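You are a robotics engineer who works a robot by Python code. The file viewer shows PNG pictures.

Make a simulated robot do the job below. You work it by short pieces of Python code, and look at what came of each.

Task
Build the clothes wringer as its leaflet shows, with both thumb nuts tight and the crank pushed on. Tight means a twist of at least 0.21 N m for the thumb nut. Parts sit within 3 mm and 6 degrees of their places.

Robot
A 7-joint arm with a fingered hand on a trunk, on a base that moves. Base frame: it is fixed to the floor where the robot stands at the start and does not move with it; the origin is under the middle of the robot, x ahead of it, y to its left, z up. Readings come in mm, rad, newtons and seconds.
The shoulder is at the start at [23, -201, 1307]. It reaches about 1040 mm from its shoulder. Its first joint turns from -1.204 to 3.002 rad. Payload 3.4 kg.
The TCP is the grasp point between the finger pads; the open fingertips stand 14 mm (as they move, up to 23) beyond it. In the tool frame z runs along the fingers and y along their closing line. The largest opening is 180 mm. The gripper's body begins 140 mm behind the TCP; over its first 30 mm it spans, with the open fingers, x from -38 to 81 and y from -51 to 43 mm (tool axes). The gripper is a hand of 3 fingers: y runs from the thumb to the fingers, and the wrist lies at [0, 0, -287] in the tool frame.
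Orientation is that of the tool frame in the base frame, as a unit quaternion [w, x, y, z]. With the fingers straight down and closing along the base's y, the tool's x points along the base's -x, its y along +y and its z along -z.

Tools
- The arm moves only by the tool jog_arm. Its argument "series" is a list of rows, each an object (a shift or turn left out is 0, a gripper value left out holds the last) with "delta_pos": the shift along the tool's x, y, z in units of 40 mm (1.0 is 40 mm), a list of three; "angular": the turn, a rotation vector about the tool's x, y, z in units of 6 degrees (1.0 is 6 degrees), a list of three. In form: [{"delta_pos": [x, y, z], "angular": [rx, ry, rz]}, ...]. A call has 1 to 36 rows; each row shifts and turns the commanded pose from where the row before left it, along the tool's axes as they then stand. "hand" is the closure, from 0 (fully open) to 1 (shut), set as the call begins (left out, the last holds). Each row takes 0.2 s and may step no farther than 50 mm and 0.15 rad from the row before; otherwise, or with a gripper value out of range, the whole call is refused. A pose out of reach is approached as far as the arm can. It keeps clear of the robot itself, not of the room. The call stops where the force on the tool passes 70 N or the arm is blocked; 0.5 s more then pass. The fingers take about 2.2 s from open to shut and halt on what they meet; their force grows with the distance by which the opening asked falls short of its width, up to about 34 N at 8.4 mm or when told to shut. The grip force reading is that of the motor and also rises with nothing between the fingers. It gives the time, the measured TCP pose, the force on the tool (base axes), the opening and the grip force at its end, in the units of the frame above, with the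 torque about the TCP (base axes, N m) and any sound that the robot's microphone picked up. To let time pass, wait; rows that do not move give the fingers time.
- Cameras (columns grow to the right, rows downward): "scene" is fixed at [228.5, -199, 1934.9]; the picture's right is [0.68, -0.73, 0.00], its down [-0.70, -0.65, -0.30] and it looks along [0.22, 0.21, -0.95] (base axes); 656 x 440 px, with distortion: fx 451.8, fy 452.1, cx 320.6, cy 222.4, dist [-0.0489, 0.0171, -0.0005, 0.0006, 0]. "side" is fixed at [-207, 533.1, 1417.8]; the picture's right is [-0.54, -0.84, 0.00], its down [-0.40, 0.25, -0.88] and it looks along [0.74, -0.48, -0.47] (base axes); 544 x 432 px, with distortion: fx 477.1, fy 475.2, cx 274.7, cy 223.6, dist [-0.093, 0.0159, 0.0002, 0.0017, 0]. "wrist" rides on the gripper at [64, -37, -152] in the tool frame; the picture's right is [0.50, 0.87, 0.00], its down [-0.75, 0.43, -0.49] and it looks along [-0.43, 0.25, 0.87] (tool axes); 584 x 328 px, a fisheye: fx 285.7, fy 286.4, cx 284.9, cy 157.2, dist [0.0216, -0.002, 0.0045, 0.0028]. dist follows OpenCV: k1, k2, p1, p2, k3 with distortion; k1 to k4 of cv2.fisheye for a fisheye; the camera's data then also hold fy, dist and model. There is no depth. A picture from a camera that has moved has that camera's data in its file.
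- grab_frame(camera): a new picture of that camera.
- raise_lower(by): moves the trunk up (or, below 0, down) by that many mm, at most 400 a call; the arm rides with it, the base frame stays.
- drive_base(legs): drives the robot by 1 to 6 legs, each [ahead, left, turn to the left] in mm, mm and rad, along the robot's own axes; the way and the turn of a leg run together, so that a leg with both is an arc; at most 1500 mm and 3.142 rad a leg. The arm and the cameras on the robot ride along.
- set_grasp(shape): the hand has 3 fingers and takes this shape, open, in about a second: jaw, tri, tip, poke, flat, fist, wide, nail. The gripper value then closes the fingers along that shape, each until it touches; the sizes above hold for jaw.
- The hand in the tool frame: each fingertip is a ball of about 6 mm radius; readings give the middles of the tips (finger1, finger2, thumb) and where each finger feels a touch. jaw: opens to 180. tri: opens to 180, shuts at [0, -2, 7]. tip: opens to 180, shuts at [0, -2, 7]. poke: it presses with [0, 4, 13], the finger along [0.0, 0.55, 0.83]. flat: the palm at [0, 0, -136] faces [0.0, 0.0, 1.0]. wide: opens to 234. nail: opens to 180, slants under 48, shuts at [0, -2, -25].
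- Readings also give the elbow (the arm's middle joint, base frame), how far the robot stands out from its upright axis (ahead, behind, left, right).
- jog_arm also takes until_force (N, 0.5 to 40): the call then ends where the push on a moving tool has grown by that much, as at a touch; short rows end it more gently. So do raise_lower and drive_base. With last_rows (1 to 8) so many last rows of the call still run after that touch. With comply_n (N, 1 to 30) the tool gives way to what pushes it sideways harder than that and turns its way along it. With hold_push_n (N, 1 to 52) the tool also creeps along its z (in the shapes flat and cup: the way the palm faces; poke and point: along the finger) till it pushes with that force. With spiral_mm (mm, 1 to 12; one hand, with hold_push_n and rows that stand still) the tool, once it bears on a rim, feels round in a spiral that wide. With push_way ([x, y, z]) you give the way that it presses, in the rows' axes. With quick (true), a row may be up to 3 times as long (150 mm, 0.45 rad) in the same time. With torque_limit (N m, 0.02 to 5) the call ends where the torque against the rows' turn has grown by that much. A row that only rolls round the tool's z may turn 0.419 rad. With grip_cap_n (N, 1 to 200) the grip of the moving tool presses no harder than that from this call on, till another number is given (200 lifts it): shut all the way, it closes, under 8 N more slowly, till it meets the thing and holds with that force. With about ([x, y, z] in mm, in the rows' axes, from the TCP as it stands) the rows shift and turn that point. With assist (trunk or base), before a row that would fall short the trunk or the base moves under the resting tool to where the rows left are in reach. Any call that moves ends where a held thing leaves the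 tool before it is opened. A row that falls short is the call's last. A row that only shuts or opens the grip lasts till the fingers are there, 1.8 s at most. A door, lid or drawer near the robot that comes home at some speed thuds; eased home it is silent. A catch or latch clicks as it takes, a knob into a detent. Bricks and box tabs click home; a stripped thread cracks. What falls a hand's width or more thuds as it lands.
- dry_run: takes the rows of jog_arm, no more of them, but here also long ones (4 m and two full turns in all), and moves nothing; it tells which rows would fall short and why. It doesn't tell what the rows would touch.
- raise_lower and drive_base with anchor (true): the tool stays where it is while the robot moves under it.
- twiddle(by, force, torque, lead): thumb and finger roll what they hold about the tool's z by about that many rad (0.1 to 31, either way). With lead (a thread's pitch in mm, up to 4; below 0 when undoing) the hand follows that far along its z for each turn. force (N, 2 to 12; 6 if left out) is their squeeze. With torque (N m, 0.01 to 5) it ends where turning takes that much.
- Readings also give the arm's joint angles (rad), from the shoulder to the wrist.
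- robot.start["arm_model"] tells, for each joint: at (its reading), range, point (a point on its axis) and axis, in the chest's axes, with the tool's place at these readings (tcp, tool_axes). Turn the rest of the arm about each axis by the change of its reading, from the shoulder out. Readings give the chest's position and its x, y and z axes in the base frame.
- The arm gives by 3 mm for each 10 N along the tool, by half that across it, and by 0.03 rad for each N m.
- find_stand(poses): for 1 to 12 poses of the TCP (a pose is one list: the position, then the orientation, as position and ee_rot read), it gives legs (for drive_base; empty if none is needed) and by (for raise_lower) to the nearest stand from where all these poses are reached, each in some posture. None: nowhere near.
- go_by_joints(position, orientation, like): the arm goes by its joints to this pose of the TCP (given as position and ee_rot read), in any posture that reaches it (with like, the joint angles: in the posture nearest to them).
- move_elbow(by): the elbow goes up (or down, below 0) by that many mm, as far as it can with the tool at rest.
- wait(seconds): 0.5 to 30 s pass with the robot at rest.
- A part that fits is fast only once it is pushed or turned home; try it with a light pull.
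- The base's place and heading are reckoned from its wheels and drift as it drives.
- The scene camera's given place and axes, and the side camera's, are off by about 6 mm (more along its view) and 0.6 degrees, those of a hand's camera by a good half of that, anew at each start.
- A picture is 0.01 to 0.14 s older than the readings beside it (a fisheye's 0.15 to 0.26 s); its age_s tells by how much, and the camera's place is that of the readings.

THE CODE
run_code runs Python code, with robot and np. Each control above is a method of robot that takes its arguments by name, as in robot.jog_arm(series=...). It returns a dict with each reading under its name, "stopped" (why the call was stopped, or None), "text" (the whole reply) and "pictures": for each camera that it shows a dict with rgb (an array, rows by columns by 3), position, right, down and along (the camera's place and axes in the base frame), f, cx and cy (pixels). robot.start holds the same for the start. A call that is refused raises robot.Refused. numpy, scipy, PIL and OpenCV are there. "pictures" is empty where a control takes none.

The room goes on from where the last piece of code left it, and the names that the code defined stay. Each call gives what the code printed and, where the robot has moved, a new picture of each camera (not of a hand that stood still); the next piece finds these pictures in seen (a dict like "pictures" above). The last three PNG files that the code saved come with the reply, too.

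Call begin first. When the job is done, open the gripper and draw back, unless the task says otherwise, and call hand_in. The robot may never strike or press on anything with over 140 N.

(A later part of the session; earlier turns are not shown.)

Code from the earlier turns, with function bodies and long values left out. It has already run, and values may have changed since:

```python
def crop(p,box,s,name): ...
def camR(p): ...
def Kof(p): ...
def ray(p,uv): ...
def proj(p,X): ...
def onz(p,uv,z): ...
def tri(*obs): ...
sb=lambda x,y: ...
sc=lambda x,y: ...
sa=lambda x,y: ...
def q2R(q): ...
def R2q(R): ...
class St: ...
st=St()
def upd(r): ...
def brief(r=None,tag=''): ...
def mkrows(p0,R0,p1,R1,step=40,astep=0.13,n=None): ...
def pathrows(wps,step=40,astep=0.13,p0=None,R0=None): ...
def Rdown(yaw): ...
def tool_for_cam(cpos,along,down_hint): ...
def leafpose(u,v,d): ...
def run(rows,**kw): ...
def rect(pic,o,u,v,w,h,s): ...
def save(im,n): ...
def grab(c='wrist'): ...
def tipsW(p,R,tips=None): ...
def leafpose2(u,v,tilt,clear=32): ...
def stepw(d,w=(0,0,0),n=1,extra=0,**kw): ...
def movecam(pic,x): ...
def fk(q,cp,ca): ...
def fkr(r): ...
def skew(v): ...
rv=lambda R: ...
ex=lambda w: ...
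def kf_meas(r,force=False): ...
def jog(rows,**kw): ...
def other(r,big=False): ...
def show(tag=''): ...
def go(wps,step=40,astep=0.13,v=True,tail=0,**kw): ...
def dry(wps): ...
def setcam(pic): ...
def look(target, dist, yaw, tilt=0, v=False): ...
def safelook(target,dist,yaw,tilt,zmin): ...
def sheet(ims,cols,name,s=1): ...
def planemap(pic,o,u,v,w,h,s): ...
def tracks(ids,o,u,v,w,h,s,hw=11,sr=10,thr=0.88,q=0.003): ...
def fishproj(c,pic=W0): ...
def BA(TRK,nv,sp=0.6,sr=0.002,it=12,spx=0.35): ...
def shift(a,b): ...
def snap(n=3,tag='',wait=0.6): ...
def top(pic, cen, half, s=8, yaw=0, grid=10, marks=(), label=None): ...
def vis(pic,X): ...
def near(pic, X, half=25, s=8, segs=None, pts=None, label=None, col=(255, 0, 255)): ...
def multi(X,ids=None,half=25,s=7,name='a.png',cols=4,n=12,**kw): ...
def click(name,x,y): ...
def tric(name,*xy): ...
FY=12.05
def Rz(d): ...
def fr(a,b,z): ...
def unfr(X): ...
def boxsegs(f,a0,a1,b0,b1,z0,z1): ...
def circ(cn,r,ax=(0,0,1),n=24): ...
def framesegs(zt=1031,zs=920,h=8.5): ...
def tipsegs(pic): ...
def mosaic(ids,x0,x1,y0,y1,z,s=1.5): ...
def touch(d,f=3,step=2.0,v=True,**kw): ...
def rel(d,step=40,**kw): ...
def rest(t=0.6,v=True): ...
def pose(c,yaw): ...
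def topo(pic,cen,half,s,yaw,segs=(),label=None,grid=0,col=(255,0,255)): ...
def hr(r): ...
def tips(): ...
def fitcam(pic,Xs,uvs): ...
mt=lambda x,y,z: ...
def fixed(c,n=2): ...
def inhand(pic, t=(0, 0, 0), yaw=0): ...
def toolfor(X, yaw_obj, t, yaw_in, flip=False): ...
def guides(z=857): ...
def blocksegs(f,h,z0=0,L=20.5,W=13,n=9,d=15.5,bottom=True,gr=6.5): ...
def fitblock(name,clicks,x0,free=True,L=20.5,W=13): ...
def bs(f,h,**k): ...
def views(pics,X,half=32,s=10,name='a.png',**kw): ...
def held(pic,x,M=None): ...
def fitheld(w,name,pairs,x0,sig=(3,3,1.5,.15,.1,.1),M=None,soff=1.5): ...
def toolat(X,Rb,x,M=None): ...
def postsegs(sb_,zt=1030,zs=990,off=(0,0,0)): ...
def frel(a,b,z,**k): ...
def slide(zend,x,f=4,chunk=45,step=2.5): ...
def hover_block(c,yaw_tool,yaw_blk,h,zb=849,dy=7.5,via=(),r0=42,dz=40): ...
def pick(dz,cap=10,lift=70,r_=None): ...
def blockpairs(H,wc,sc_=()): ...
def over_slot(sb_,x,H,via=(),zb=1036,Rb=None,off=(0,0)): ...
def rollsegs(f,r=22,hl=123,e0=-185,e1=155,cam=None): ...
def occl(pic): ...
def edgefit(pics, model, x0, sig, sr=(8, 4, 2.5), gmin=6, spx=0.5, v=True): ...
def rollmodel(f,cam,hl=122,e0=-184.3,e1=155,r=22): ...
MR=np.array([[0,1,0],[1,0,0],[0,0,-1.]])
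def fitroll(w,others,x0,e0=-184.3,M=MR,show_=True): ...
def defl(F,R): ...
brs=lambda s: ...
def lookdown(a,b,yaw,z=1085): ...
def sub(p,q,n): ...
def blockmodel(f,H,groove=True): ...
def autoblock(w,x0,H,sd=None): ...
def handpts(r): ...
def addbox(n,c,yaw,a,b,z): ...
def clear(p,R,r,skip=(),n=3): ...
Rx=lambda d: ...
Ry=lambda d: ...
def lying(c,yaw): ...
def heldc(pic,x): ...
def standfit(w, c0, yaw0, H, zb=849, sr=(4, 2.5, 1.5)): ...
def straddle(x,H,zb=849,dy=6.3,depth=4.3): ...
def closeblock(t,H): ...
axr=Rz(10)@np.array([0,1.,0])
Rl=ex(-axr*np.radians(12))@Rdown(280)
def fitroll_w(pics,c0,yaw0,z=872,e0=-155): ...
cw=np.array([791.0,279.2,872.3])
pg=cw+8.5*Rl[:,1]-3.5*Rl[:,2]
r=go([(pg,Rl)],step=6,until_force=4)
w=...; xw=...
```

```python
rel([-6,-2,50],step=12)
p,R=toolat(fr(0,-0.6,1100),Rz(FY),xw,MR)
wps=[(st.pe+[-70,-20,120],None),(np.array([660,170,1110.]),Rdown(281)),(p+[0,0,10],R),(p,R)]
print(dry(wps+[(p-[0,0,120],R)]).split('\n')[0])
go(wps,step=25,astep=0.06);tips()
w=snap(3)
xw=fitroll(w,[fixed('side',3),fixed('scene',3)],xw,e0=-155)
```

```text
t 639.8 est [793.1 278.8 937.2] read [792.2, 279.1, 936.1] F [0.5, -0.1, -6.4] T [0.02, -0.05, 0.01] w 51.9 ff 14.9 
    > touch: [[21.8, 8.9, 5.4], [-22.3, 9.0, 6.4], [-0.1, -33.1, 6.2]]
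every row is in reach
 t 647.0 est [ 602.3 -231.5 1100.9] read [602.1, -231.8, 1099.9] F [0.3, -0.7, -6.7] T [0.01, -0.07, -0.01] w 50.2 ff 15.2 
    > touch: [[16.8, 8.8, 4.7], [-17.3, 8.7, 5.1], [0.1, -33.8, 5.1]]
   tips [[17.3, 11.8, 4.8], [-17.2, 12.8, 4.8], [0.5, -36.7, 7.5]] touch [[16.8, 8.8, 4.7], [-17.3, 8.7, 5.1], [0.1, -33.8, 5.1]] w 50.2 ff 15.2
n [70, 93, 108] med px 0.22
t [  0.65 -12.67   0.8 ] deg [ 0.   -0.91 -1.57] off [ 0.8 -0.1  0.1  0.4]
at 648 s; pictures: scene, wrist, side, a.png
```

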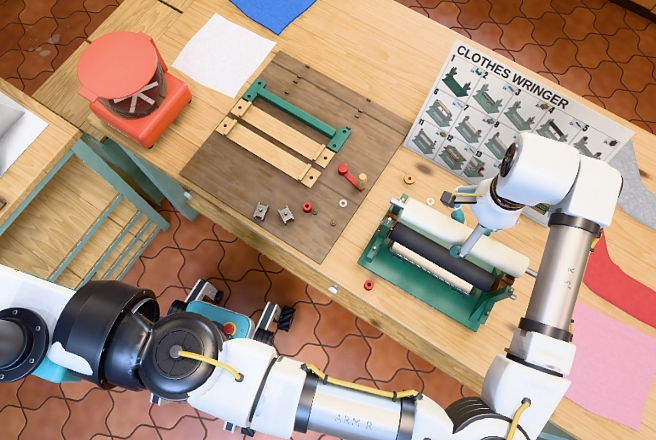

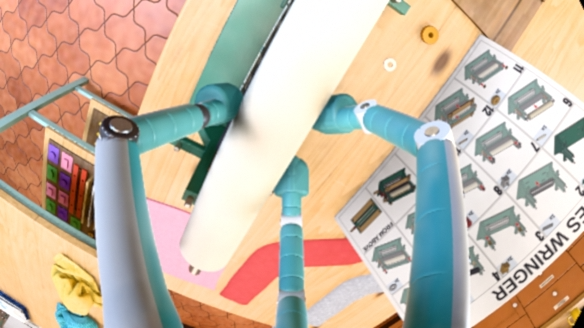

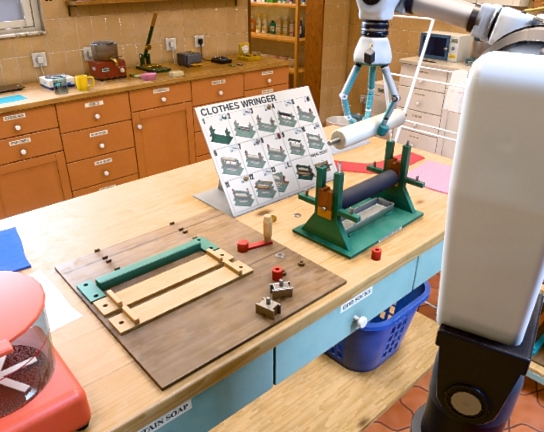

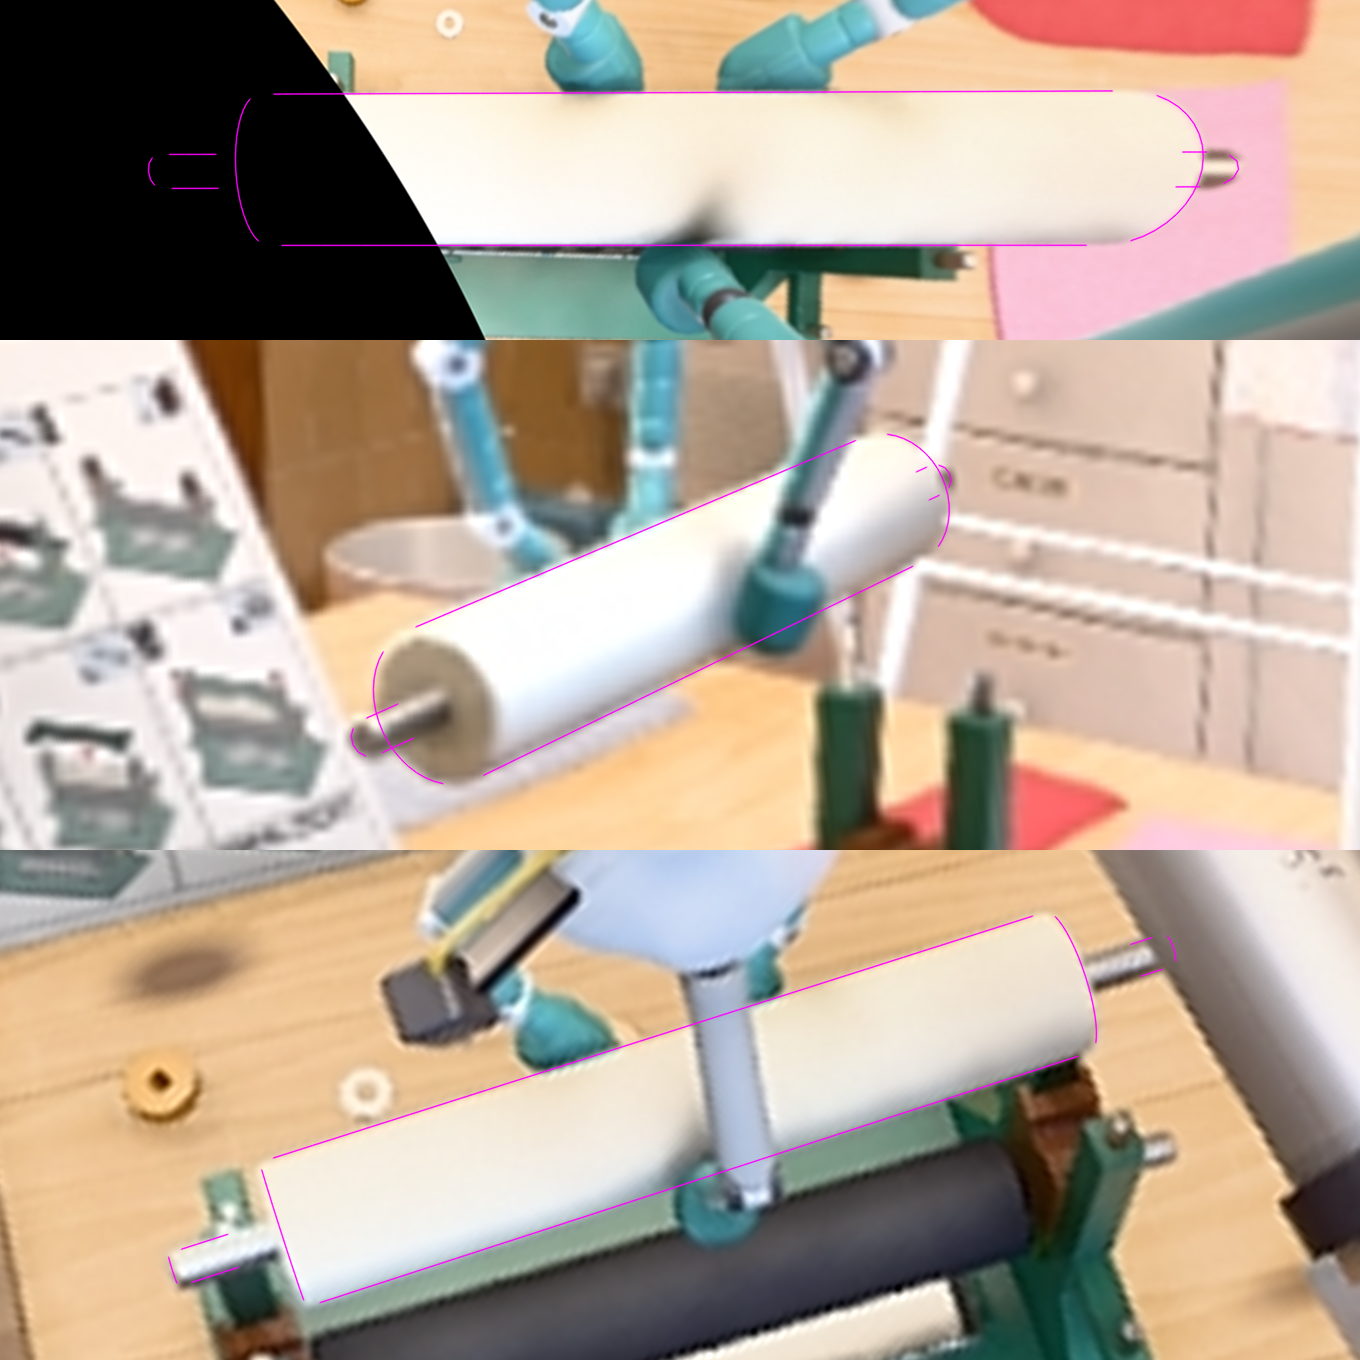

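```python
p,R=toolat(fr(0,-0.6,1085),Rz(FY),xw,MR)
go([(p,R)],step=10)
p,R=toolat(fr(0,-0.6,1010),Rz(FY),xw,MR)
go([(p,R)],step=5,until_force=3);tips()
w=snap(3)
xw=fitroll(w,[fixed('side',3),fixed('scene',3)],xw,e0=-155)
g=held(w,xw,MR);print(unfr(g(0,138,0)),unfr(g(0,0,0)),unfr(g(0,-138,0)))
```

```text
t 648.6 est [ 602.6 -231.  1085.3] read [602.4, -231.0, 1083.4] F [-0.1, -0.1, -6.2] T [-0.01, -0.08, 0.0] w 50.2 ff 14.7 
    > touch: [[17.2, 9.2, 4.3], [-16.8, 8.9, 5.1], [0.6, -34.3, 6.2]]
 t 652.1 est [ 603.1 -231.1 1010.8] read [604.0, -231.3, 1009.8] F [0.0, 0.6, -6.8] T [-0.01, -0.07, -0.03] w 50.0 ff 15.2 
    > touch: [[16.7, 9.0, 4.8], [-16.8, 9.6, 4.3], [0.0, -33.6, 6.4]]
   tips [[17.3, 11.8, 4.8], [-17.2, 12.8, 4.8], [0.5, -36.7, 7.5]] touch [[16.7, 9.0, 4.8], [-16.8, 9.6, 4.3], [0.0, -33.6, 6.4]] w 50.0 ff 15.2
n [65, 78, 115] med px 0.17
t [  1.4  -12.73   0.15] deg [ 0.   -0.82 -1.47] off [0.2 0.4 1.1 0.3]
[   0.544  137.932 1009.836] [   0.329   -0.068 1009.644] [   0.114 -138.068 1009.453]
at 653 s; pictures: scene, wrist, side, a.png
```

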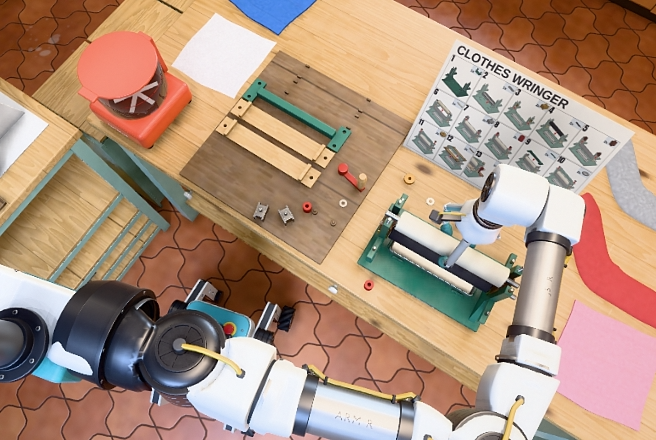

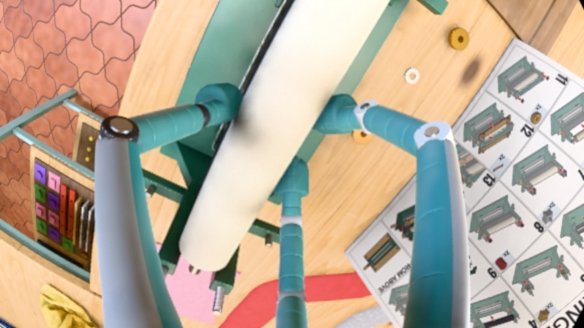

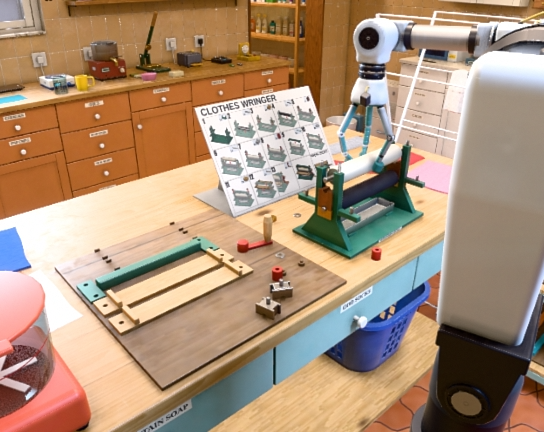

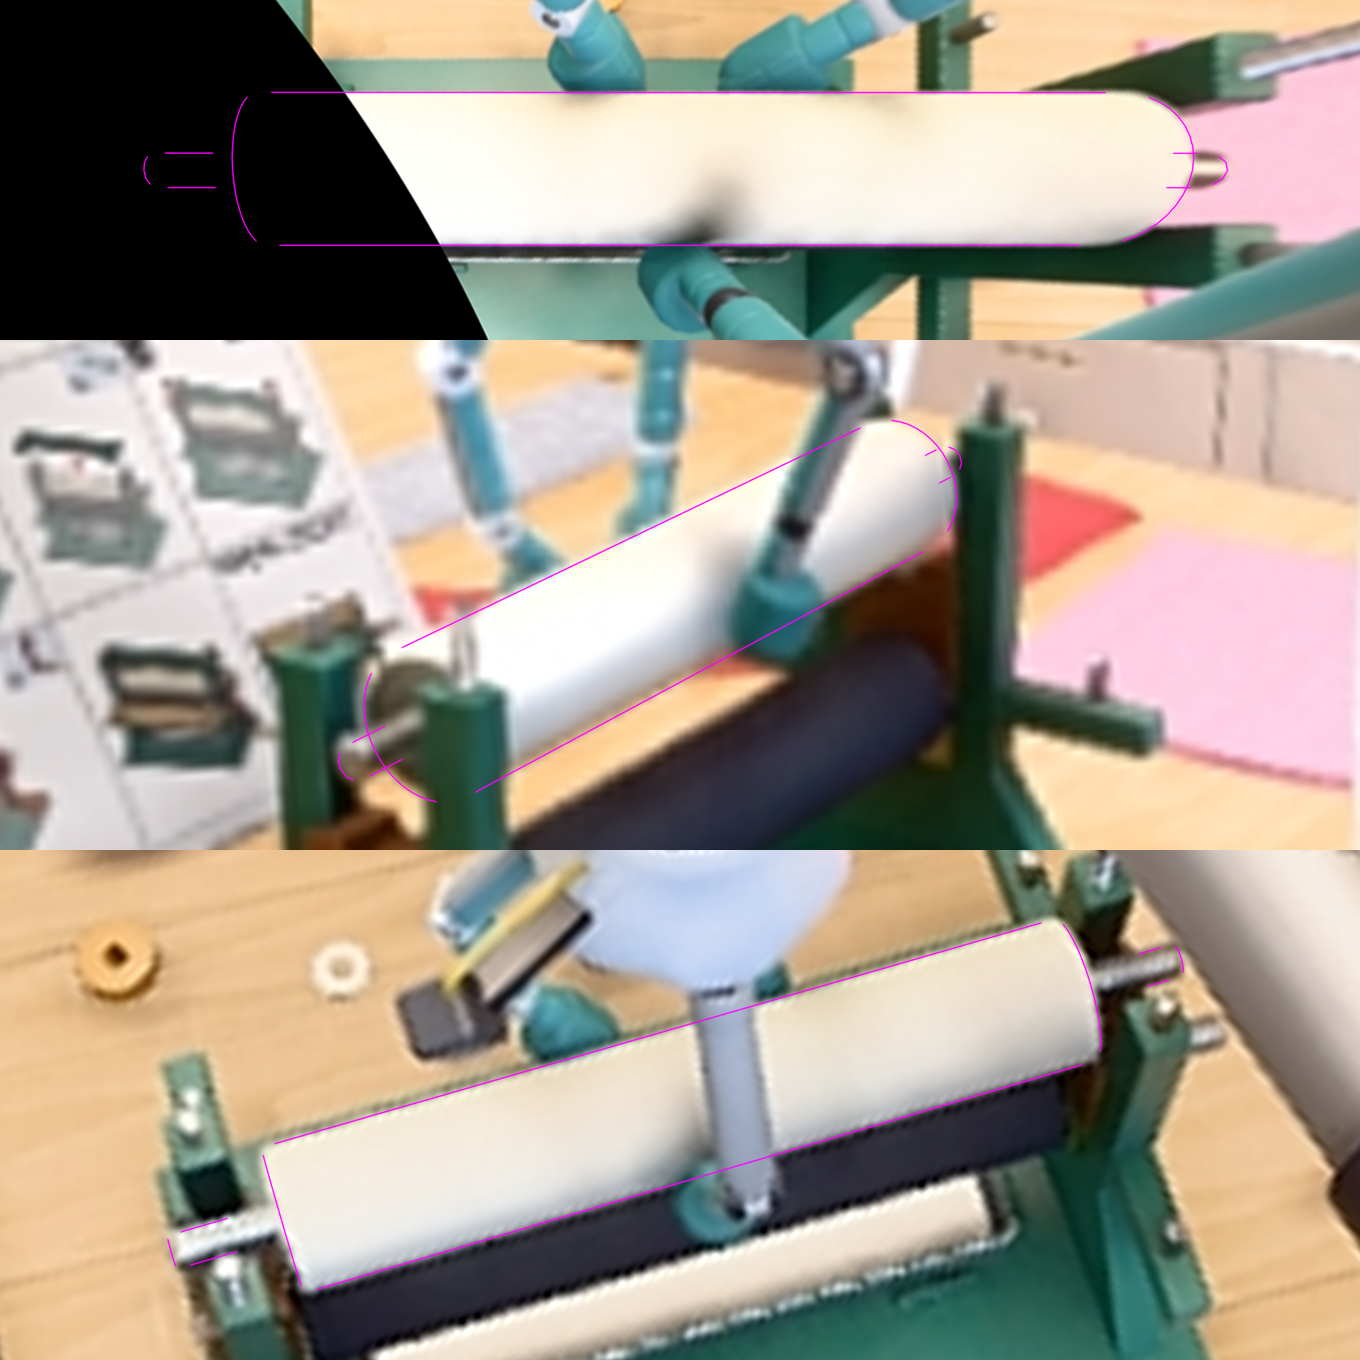

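```python
frel(-0.2,-0.5,0,v=False)
r=touch([0,0,-20],2.5,1.0);g=lambda a,b,z:st.pe+st.Re@xw[:3]+np.array([0,0,0]);print(unfr(g(0,0,0)))
if not r['stopped']:
    r=touch([0,0,-14],3,0.7);print(unfr(g(0,0,0)))
w=snap(3)
xw=fitroll(w,[fixed('side',3),fixed('scene',3)],xw,e0=-155)
g=held(w,xw,MR);print(unfr(g(0,138,0)),unfr(g(0,0,0)),unfr(g(0,-138,0)))
```

```text
touch t 657.6 est [ 603.  -231.4  990.8] read [603.1, -230.7, 990.0] F [-0.3, -0.2, -6.9] T [0.02, -0.07, 0.0] w 50.1 ff 15.1 
    > touch: [[17.3, 8.9, 5.0], [-17.2, 8.7, 4.5], [0.2, -34.6, 6.2]]
[  0.167  -0.358 990.713]
   !! position jump [-0.7  0.4  8.4]
touch t 660.5 est [ 602.3 -231.   985.2] read [602.3, -231.1, 984.3] F [-0.3, -0.5, -6.0] T [0.01, -0.03, 0.06] w 50.7 ff 14.5 STOP:stopped in row 12: the force on the tool changed by as much as was asked; the commanded pose now lies on the row's line, as far along as the tool got
    > touch: [[16.4, 9.1, 6.0], [-17.0, 9.7, 4.6], [0.4, -34.4, 5.7]]
[ -0.404   0.121 985.071]
n [67, 78, 114] med px 0.05
t [  1.5  -12.53  -0.32] deg [-0.   -0.88 -1.43] off [-0.  -0.   1.2  0.3]
[  0.192 138.219 984.656] [ -0.112   0.22  984.577] [  -0.415 -137.78   984.498]
at 661 s; pictures: scene, wrist, side, a.png
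```

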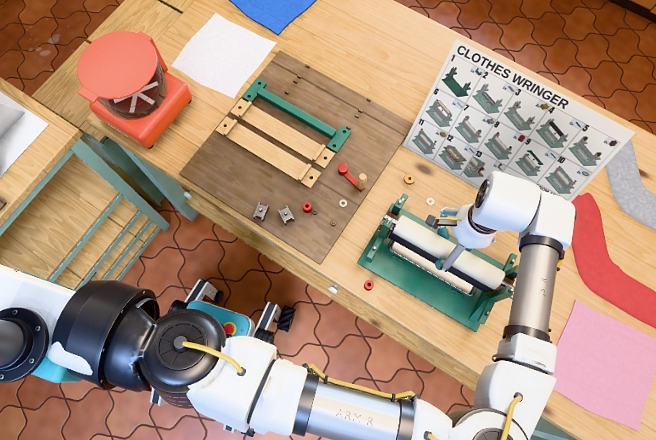

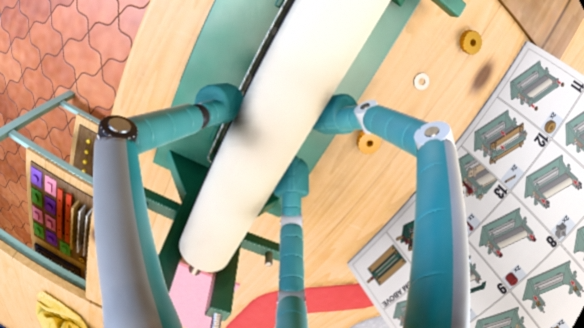

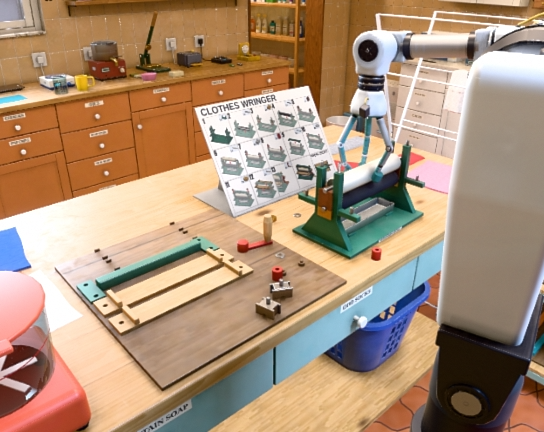

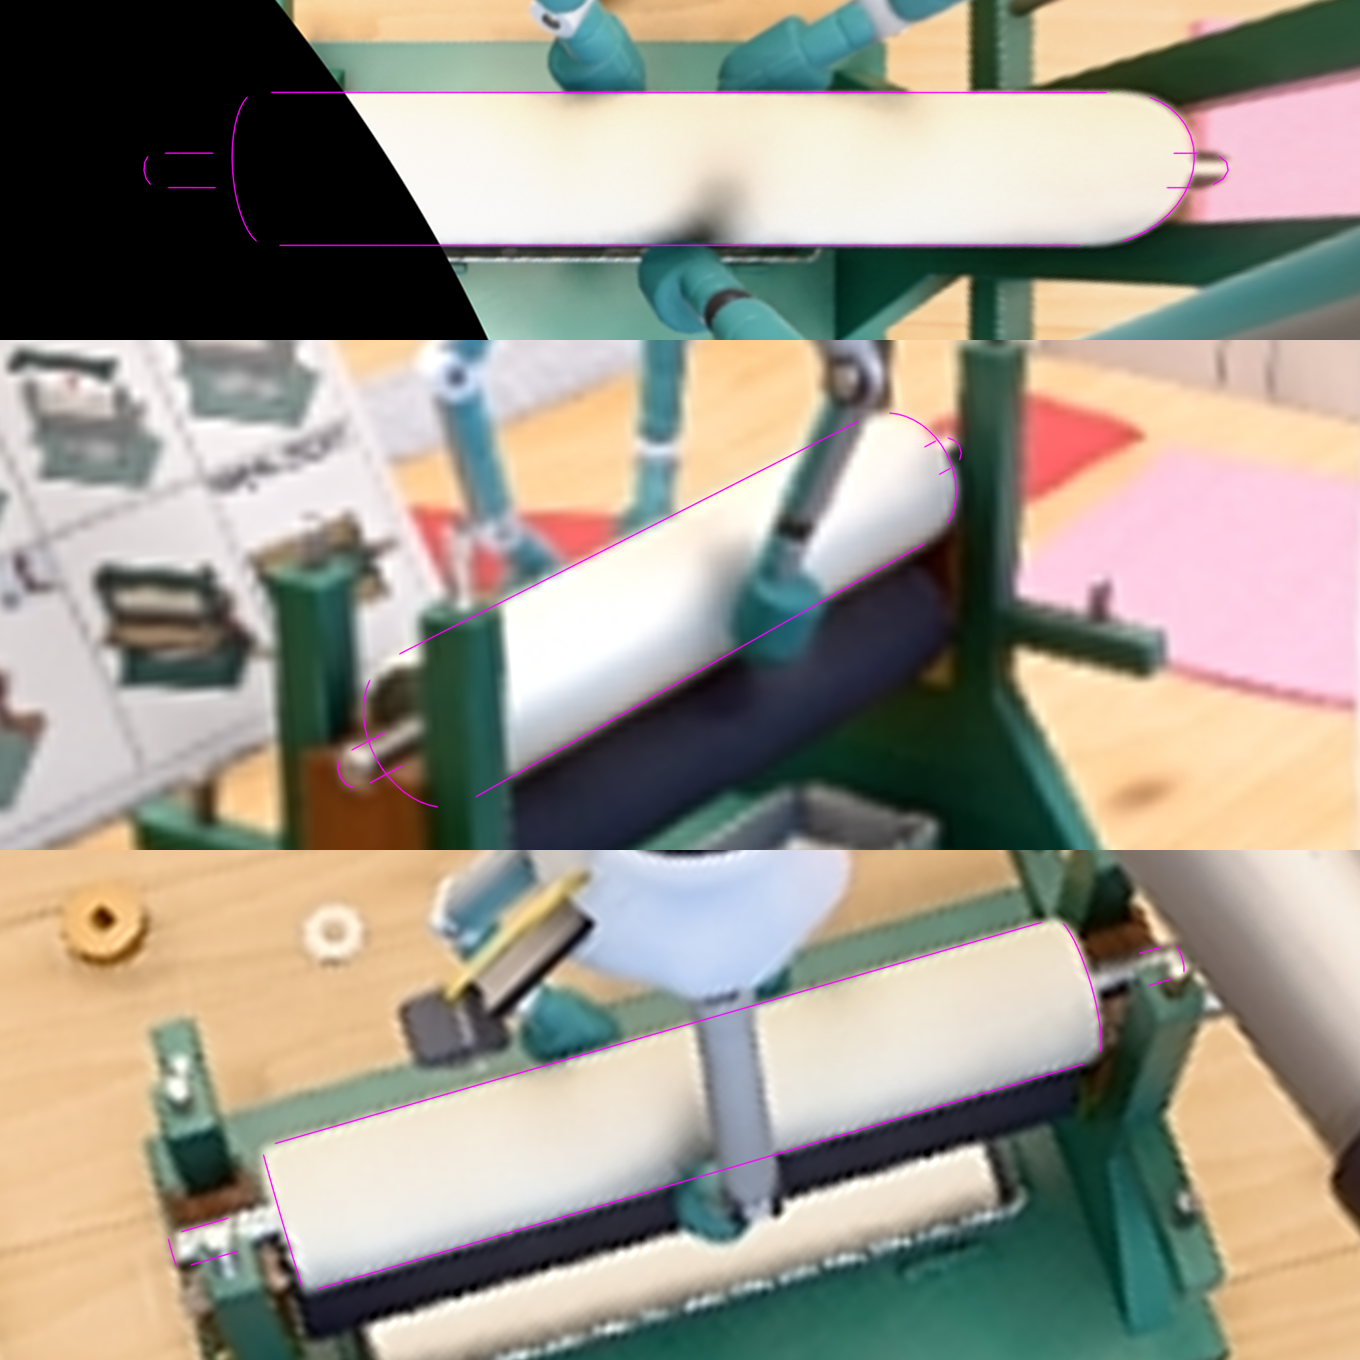

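```python
for k in range(6):
    rel([0,0,-1.2],v=False);r=rest(0.5,v=False);print(unfr(st.pe+st.Re@xw[:3]).round(1),r['contact_force'],r['wrist_torque'])
    if r['contact_force'][2]>-1: break
w=snap(3)
xw=fitroll(w,[fixed('side',3),fixed('scene',3)],xw,e0=-155)
g=held(w,xw,MR);print(unfr(g(0,138,0)),unfr(g(0,0,0)),unfr(g(0,-138,0)))
```

```text
[ -0.2   0.2 984.3] [0.5, 0.3, -4.5] [0.0, -0.05, -0.05]
[ -0.2   0.2 983.1] [0.0, 0.2, -1.5] [0.01, -0.02, 0.0]
[  0.2  -0.2 983.1] [0.6, -0.3, 0.6] [0.0, -0.02, 0.01]
n [69, 80, 114] med px 0.16
t [  1.51 -12.37  -0.95] deg [-0.   -0.89 -1.43] off [-0.  -0.5  0.9  0.4]
[  0.63  137.759 983.738] [  0.322  -0.241 983.684] [   0.015 -138.241  983.63 ]
at 664 s; pictures: scene, wrist, side, a.png
```

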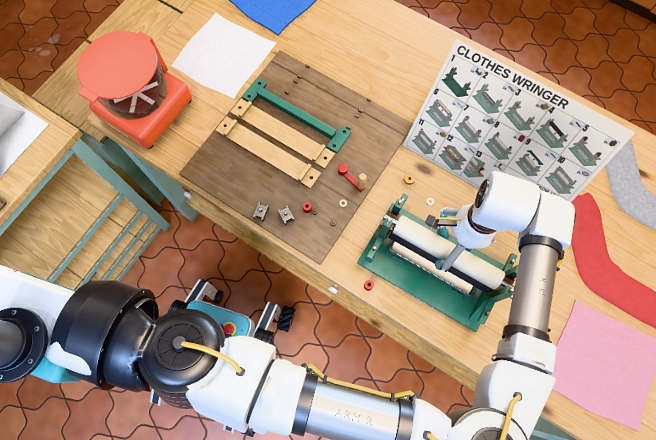

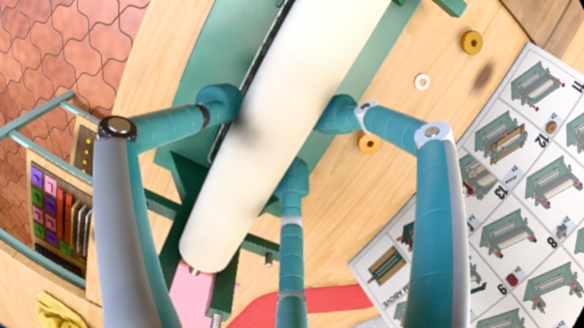

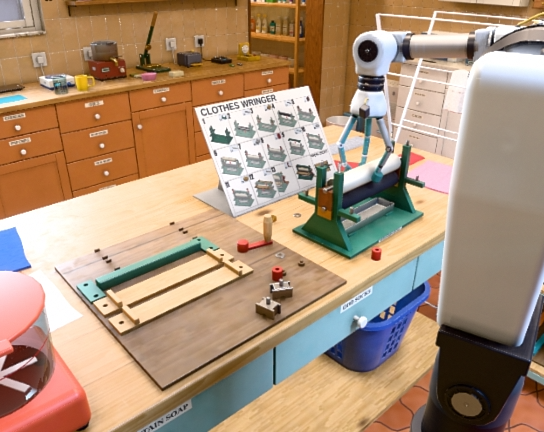

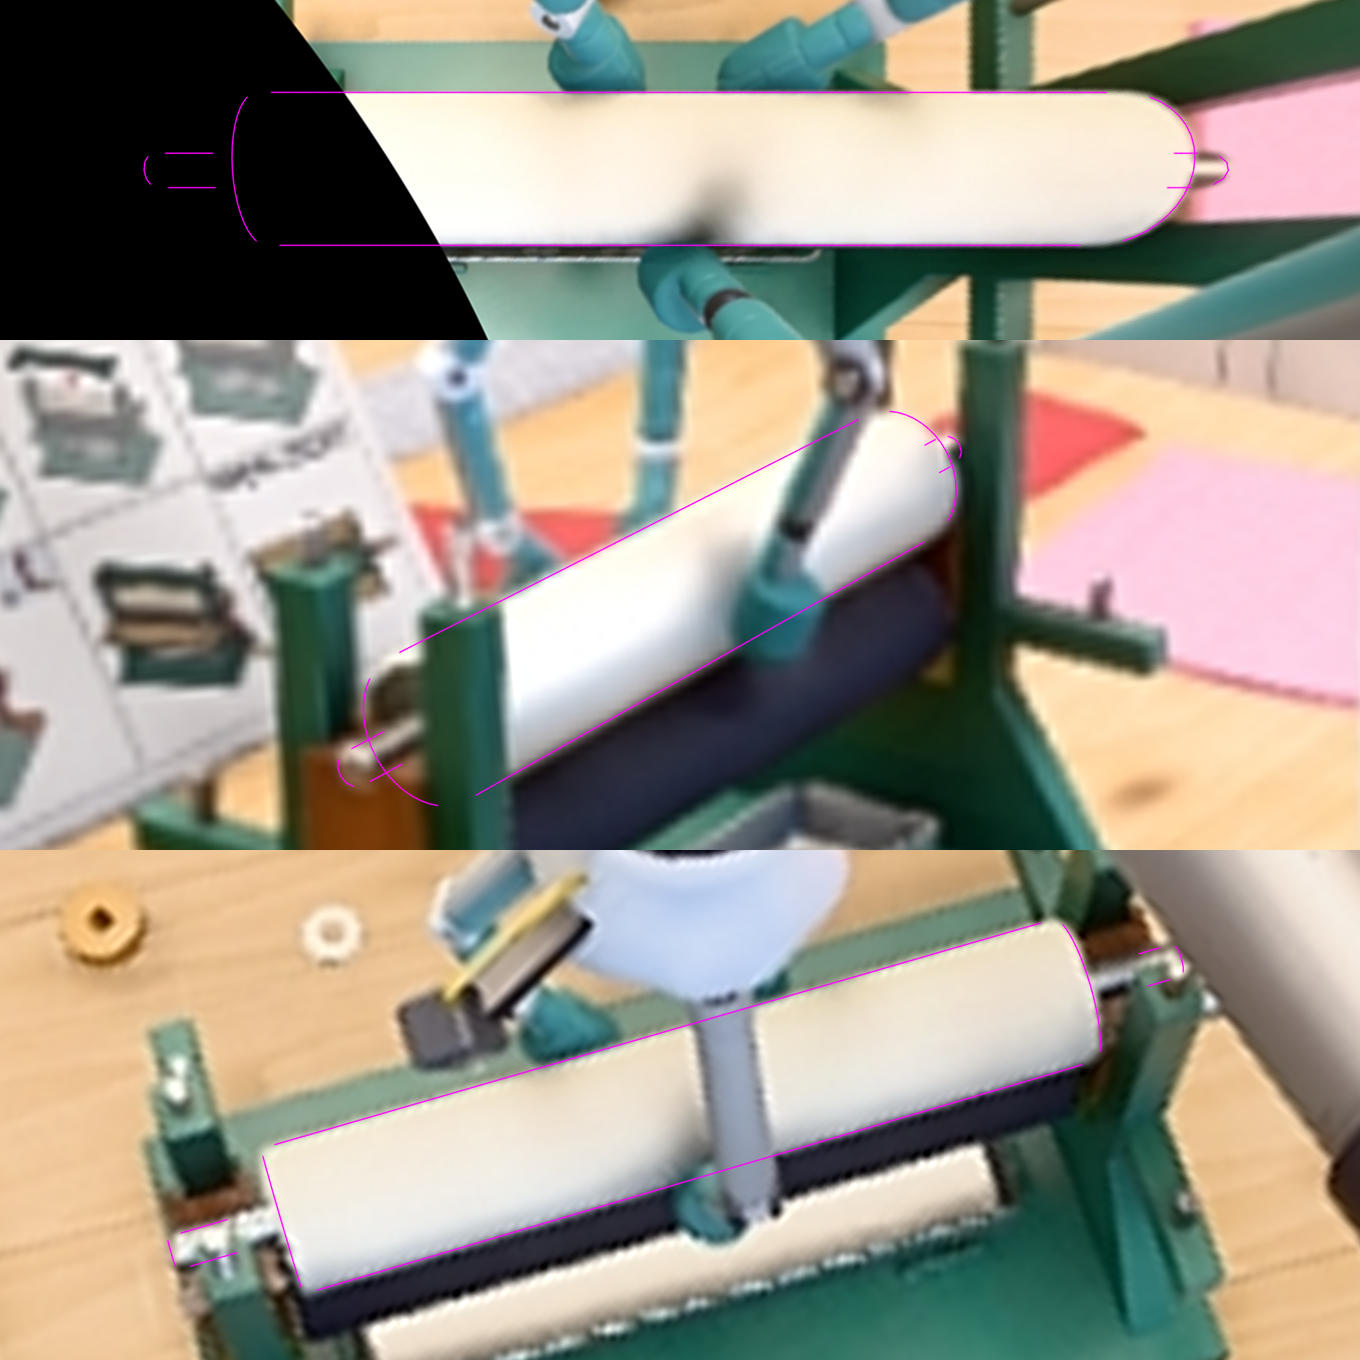

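```python
jog([{}],hand=hr(48));show()
rel([0,0,50],step=10,until_force=5,v=False);rel([0,0,70],step=25)
pics=[]
for b in(-120,120):
    go([lookdown(0,b,282,1095)]);pics.append(snap(3))
f=lambda a,b,z:fr(a,b-0.5,z+982.5)
save(np.vstack([topo(p,fr(0,0,982),(200,70),3.8,FY,rollmodel(f,p['position'],e0=-155,hl=123)+postsegs(1)+postsegs(-1)) for p in pics]),'a.png')
```

```text
t 667.0 est [ 602.8 -231.4  982.7] read [602.8, -232.1, 984.2] F [-0.2, 0.9, -0.2] T [0.0, 0.01, 0.02] w 84.5 ff 0.2 
 t 670.8 est [ 602.6 -231.  1101.9] read [602.4, -230.2, 1101.4] F [0.0, -0.5, 0.9] T [0.01, 0.02, 0.02] w 84.4 ff 0.0 
   !! position jump [-53.5 144.6   4.4]
 t 671.5 est [ 612.9 -260.1 1099.4] read [612.6, -259.2, 1099.4] F [-0.1, -0.7, -1.2] T [-0.03, -0.01, 0.01] w 84.4 ff 0.1 
    > out of reach, approached as far as the arm can: row 1 (row 1: joint 7 at its end (1 is at the shoulder); short by 6.0 mm and 0.0 rad)
 t 673.3 est [ 616.9 -169.3 1095.9] read [617.3, -169.5, 1096.5] F [0.3, 0.1, -0.7] T [0.0, -0.04, 0.01] w 84.4 ff 0.0
at 674 s; pictures: scene, wrist, side, a.png
```

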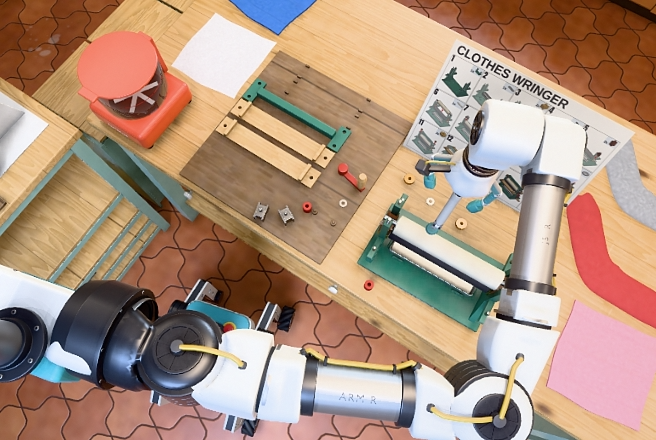

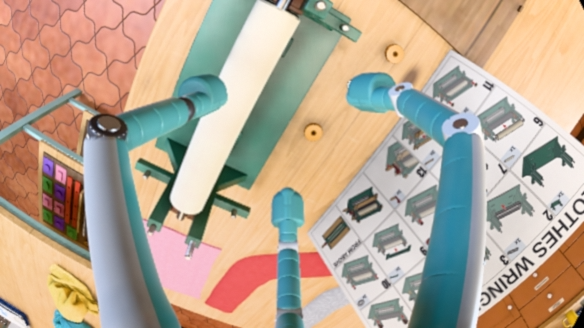

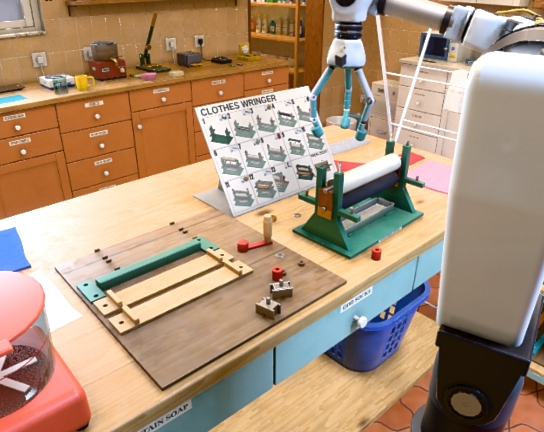

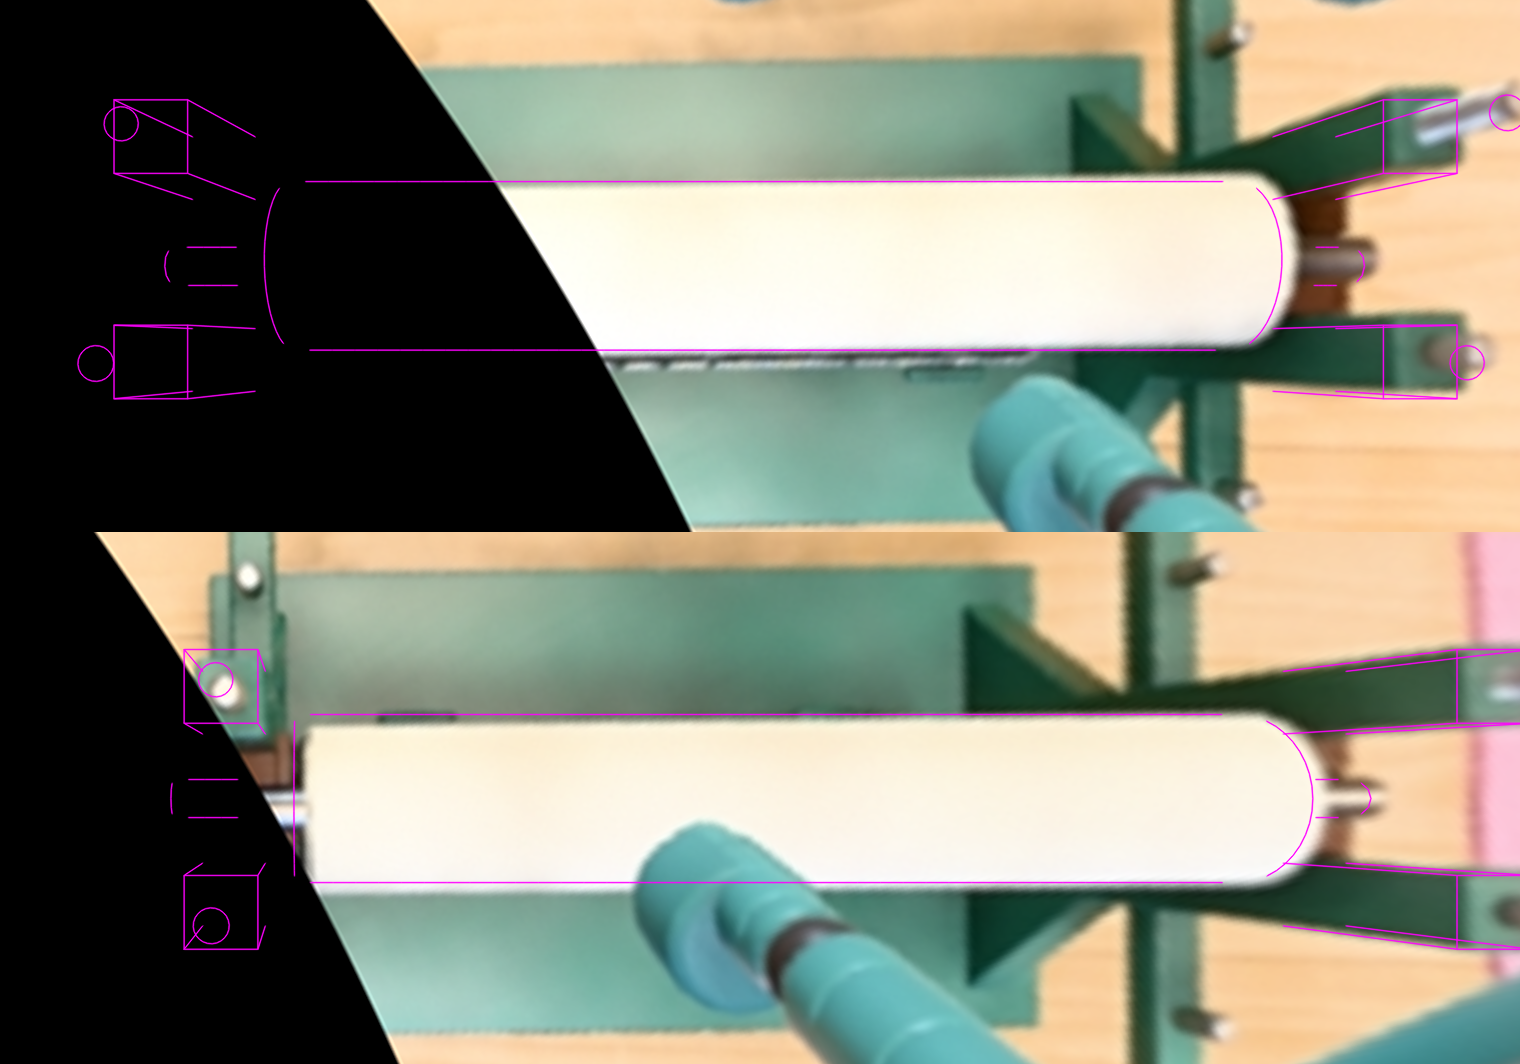

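```python
_jog0=jog
def jog(rows,**kw):
    r=_jog0(rows,**kw)
    if 'out of reach' in r['text']:
        print('   !! fell short');st.P+=np.diag([100.]*3+[.05**2]*3);st.lastq=None;st.lastp=None;kf_meas(r,force=True)
    return r
st.P+=np.diag([4.]*3+[.02**2]*3)
w=hover_block((399,165),200,20,22,via=[(np.array([580,-120,1130.]),Rdown(250)),(np.array([480,60,1100.]),Rdown(215))])
```

```text
every row is in reach
 t 677.8 est [407.8 163.  959.7] read [407.8, 163.1, 959.8] F [0.5, 0.0, 0.0] T [-0.01, -0.02, 0.01] w 72.0 ff 0.0 
 t 679.7 est [401.1 157.3 907.8] read [400.7, 156.5, 908.0] F [-0.4, 0.3, 0.7] T [0.0, 0.0, 0.0] w 72.0 ff 0.0
at 680 s; pictures: scene, wrist, side, a.png
```

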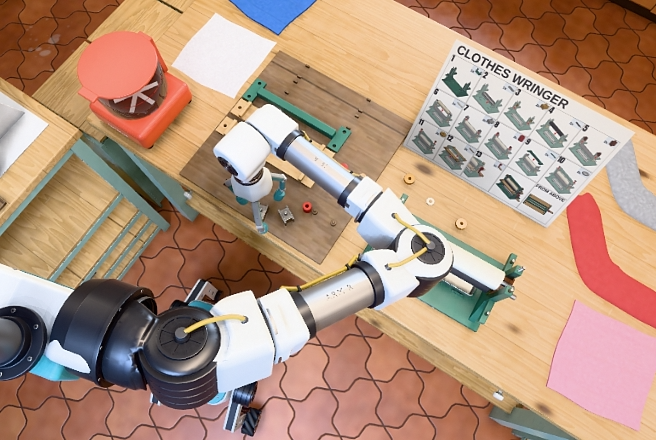

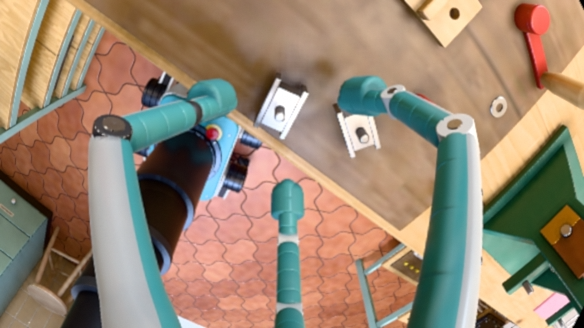

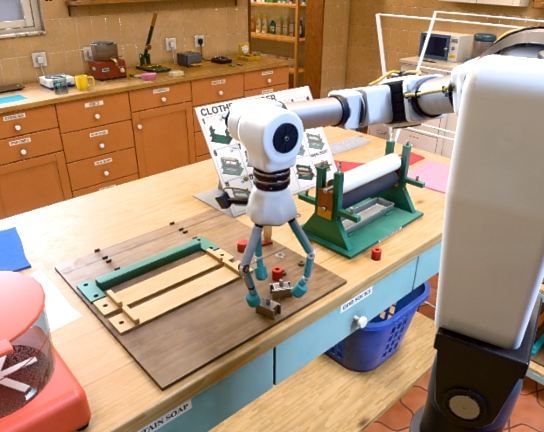

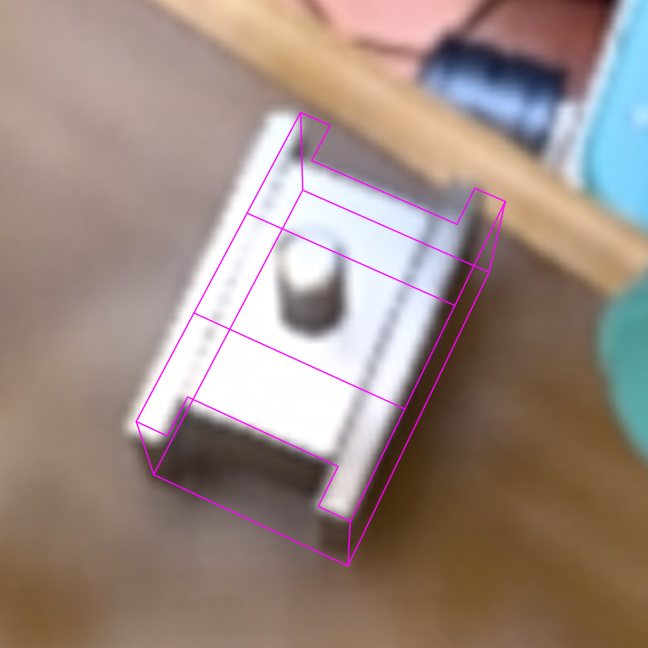

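```python
x=standfit(w,(399,167),23,22)
x=standfit(w,x,x[2],22)
t=straddle(x,22)
```

```text
n [38] med px 0.27
block [399.02 165.63  19.38   0.04]
n [51] med px 0.25
block [399.8  163.63  23.92   0.17]
 t 682.7 est [402.5 157.9 866.4] read [402.8, 158.1, 865.4] F [-0.1, -0.2, 0.5] T [0.04, 0.0, -0.04] w 72.0 ff 0.1 
n [45] med px 0.19
block [399.88 163.33  23.36   0.09]
in tool [-0.19 -5.99 17.27] yaw err -0.5589376115729188
at 685 s; pictures: scene, wrist, side, a.png
```

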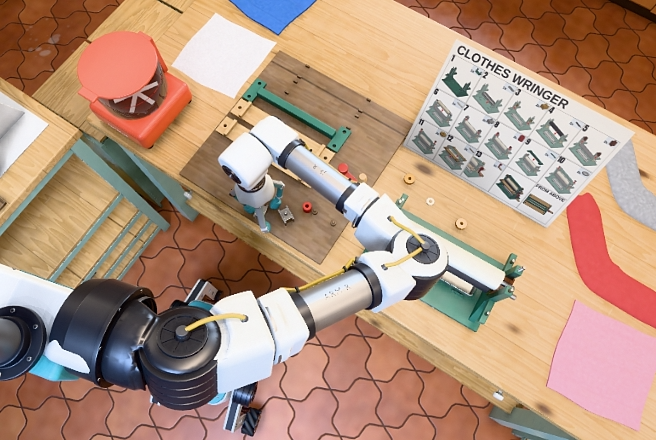

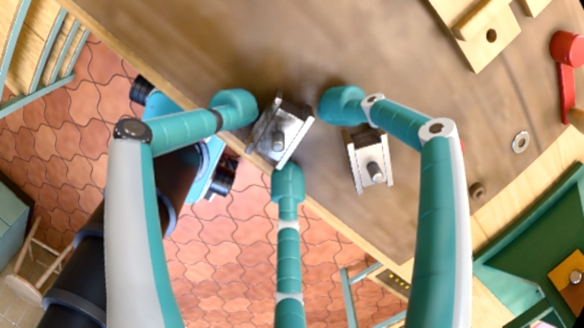

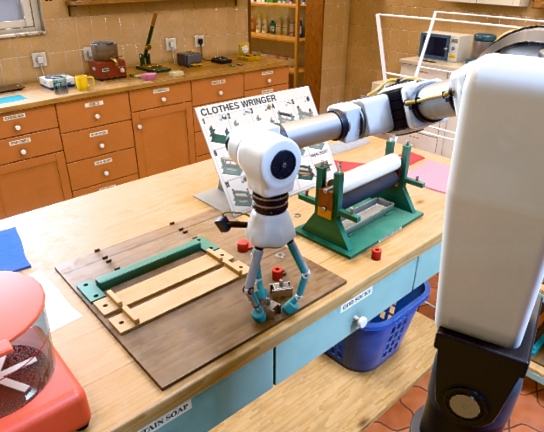

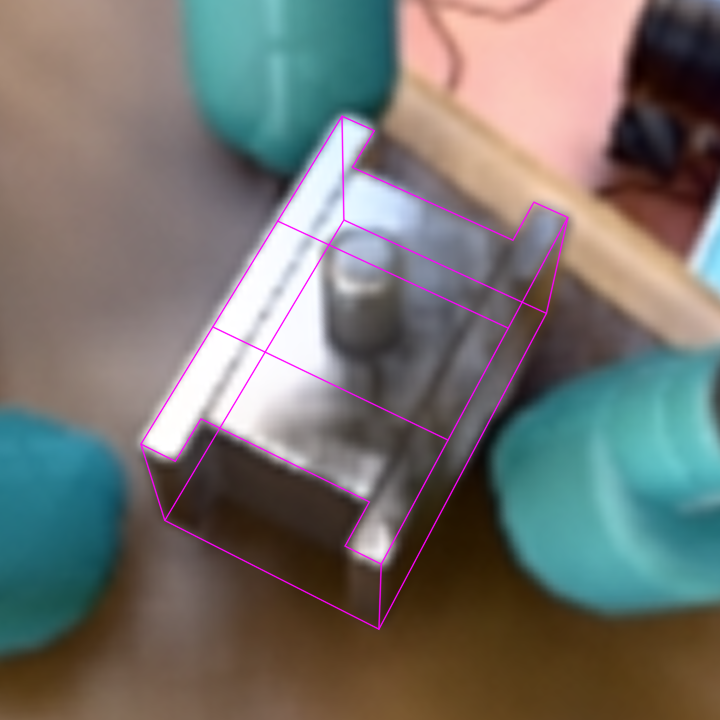

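```python
rel([0,0,3.5],v=False);t[2]+=3.5
w,xin=closeblock(t,22)
```

```text
tips [[10.5, 11.0, 4.0], [-10.4, 10.3, 4.5], [-0.2, -22.7, 7.1]] touch [[9.2, 6.3, 5.7], [-9.7, 6.7, 4.8], [0.0, -19.5, 7.2]] w 29.9 ff 9.9
   tips [[8.8, 10.7, 3.4], [-9.0, 9.7, 3.8], [-0.2, -22.7, 7.1]] touch [[9.6, 5.2, 5.7], [-9.3, 5.9, 4.8], [-0.1, -18.6, 6.9]] w 30.6 ff 9.9
n [39] med px 0.21
t [-1.61 -4.54 20.53] deg [-7.1 -0.8 -2.4]
at 690 s; pictures: scene, wrist, side, a.png
```

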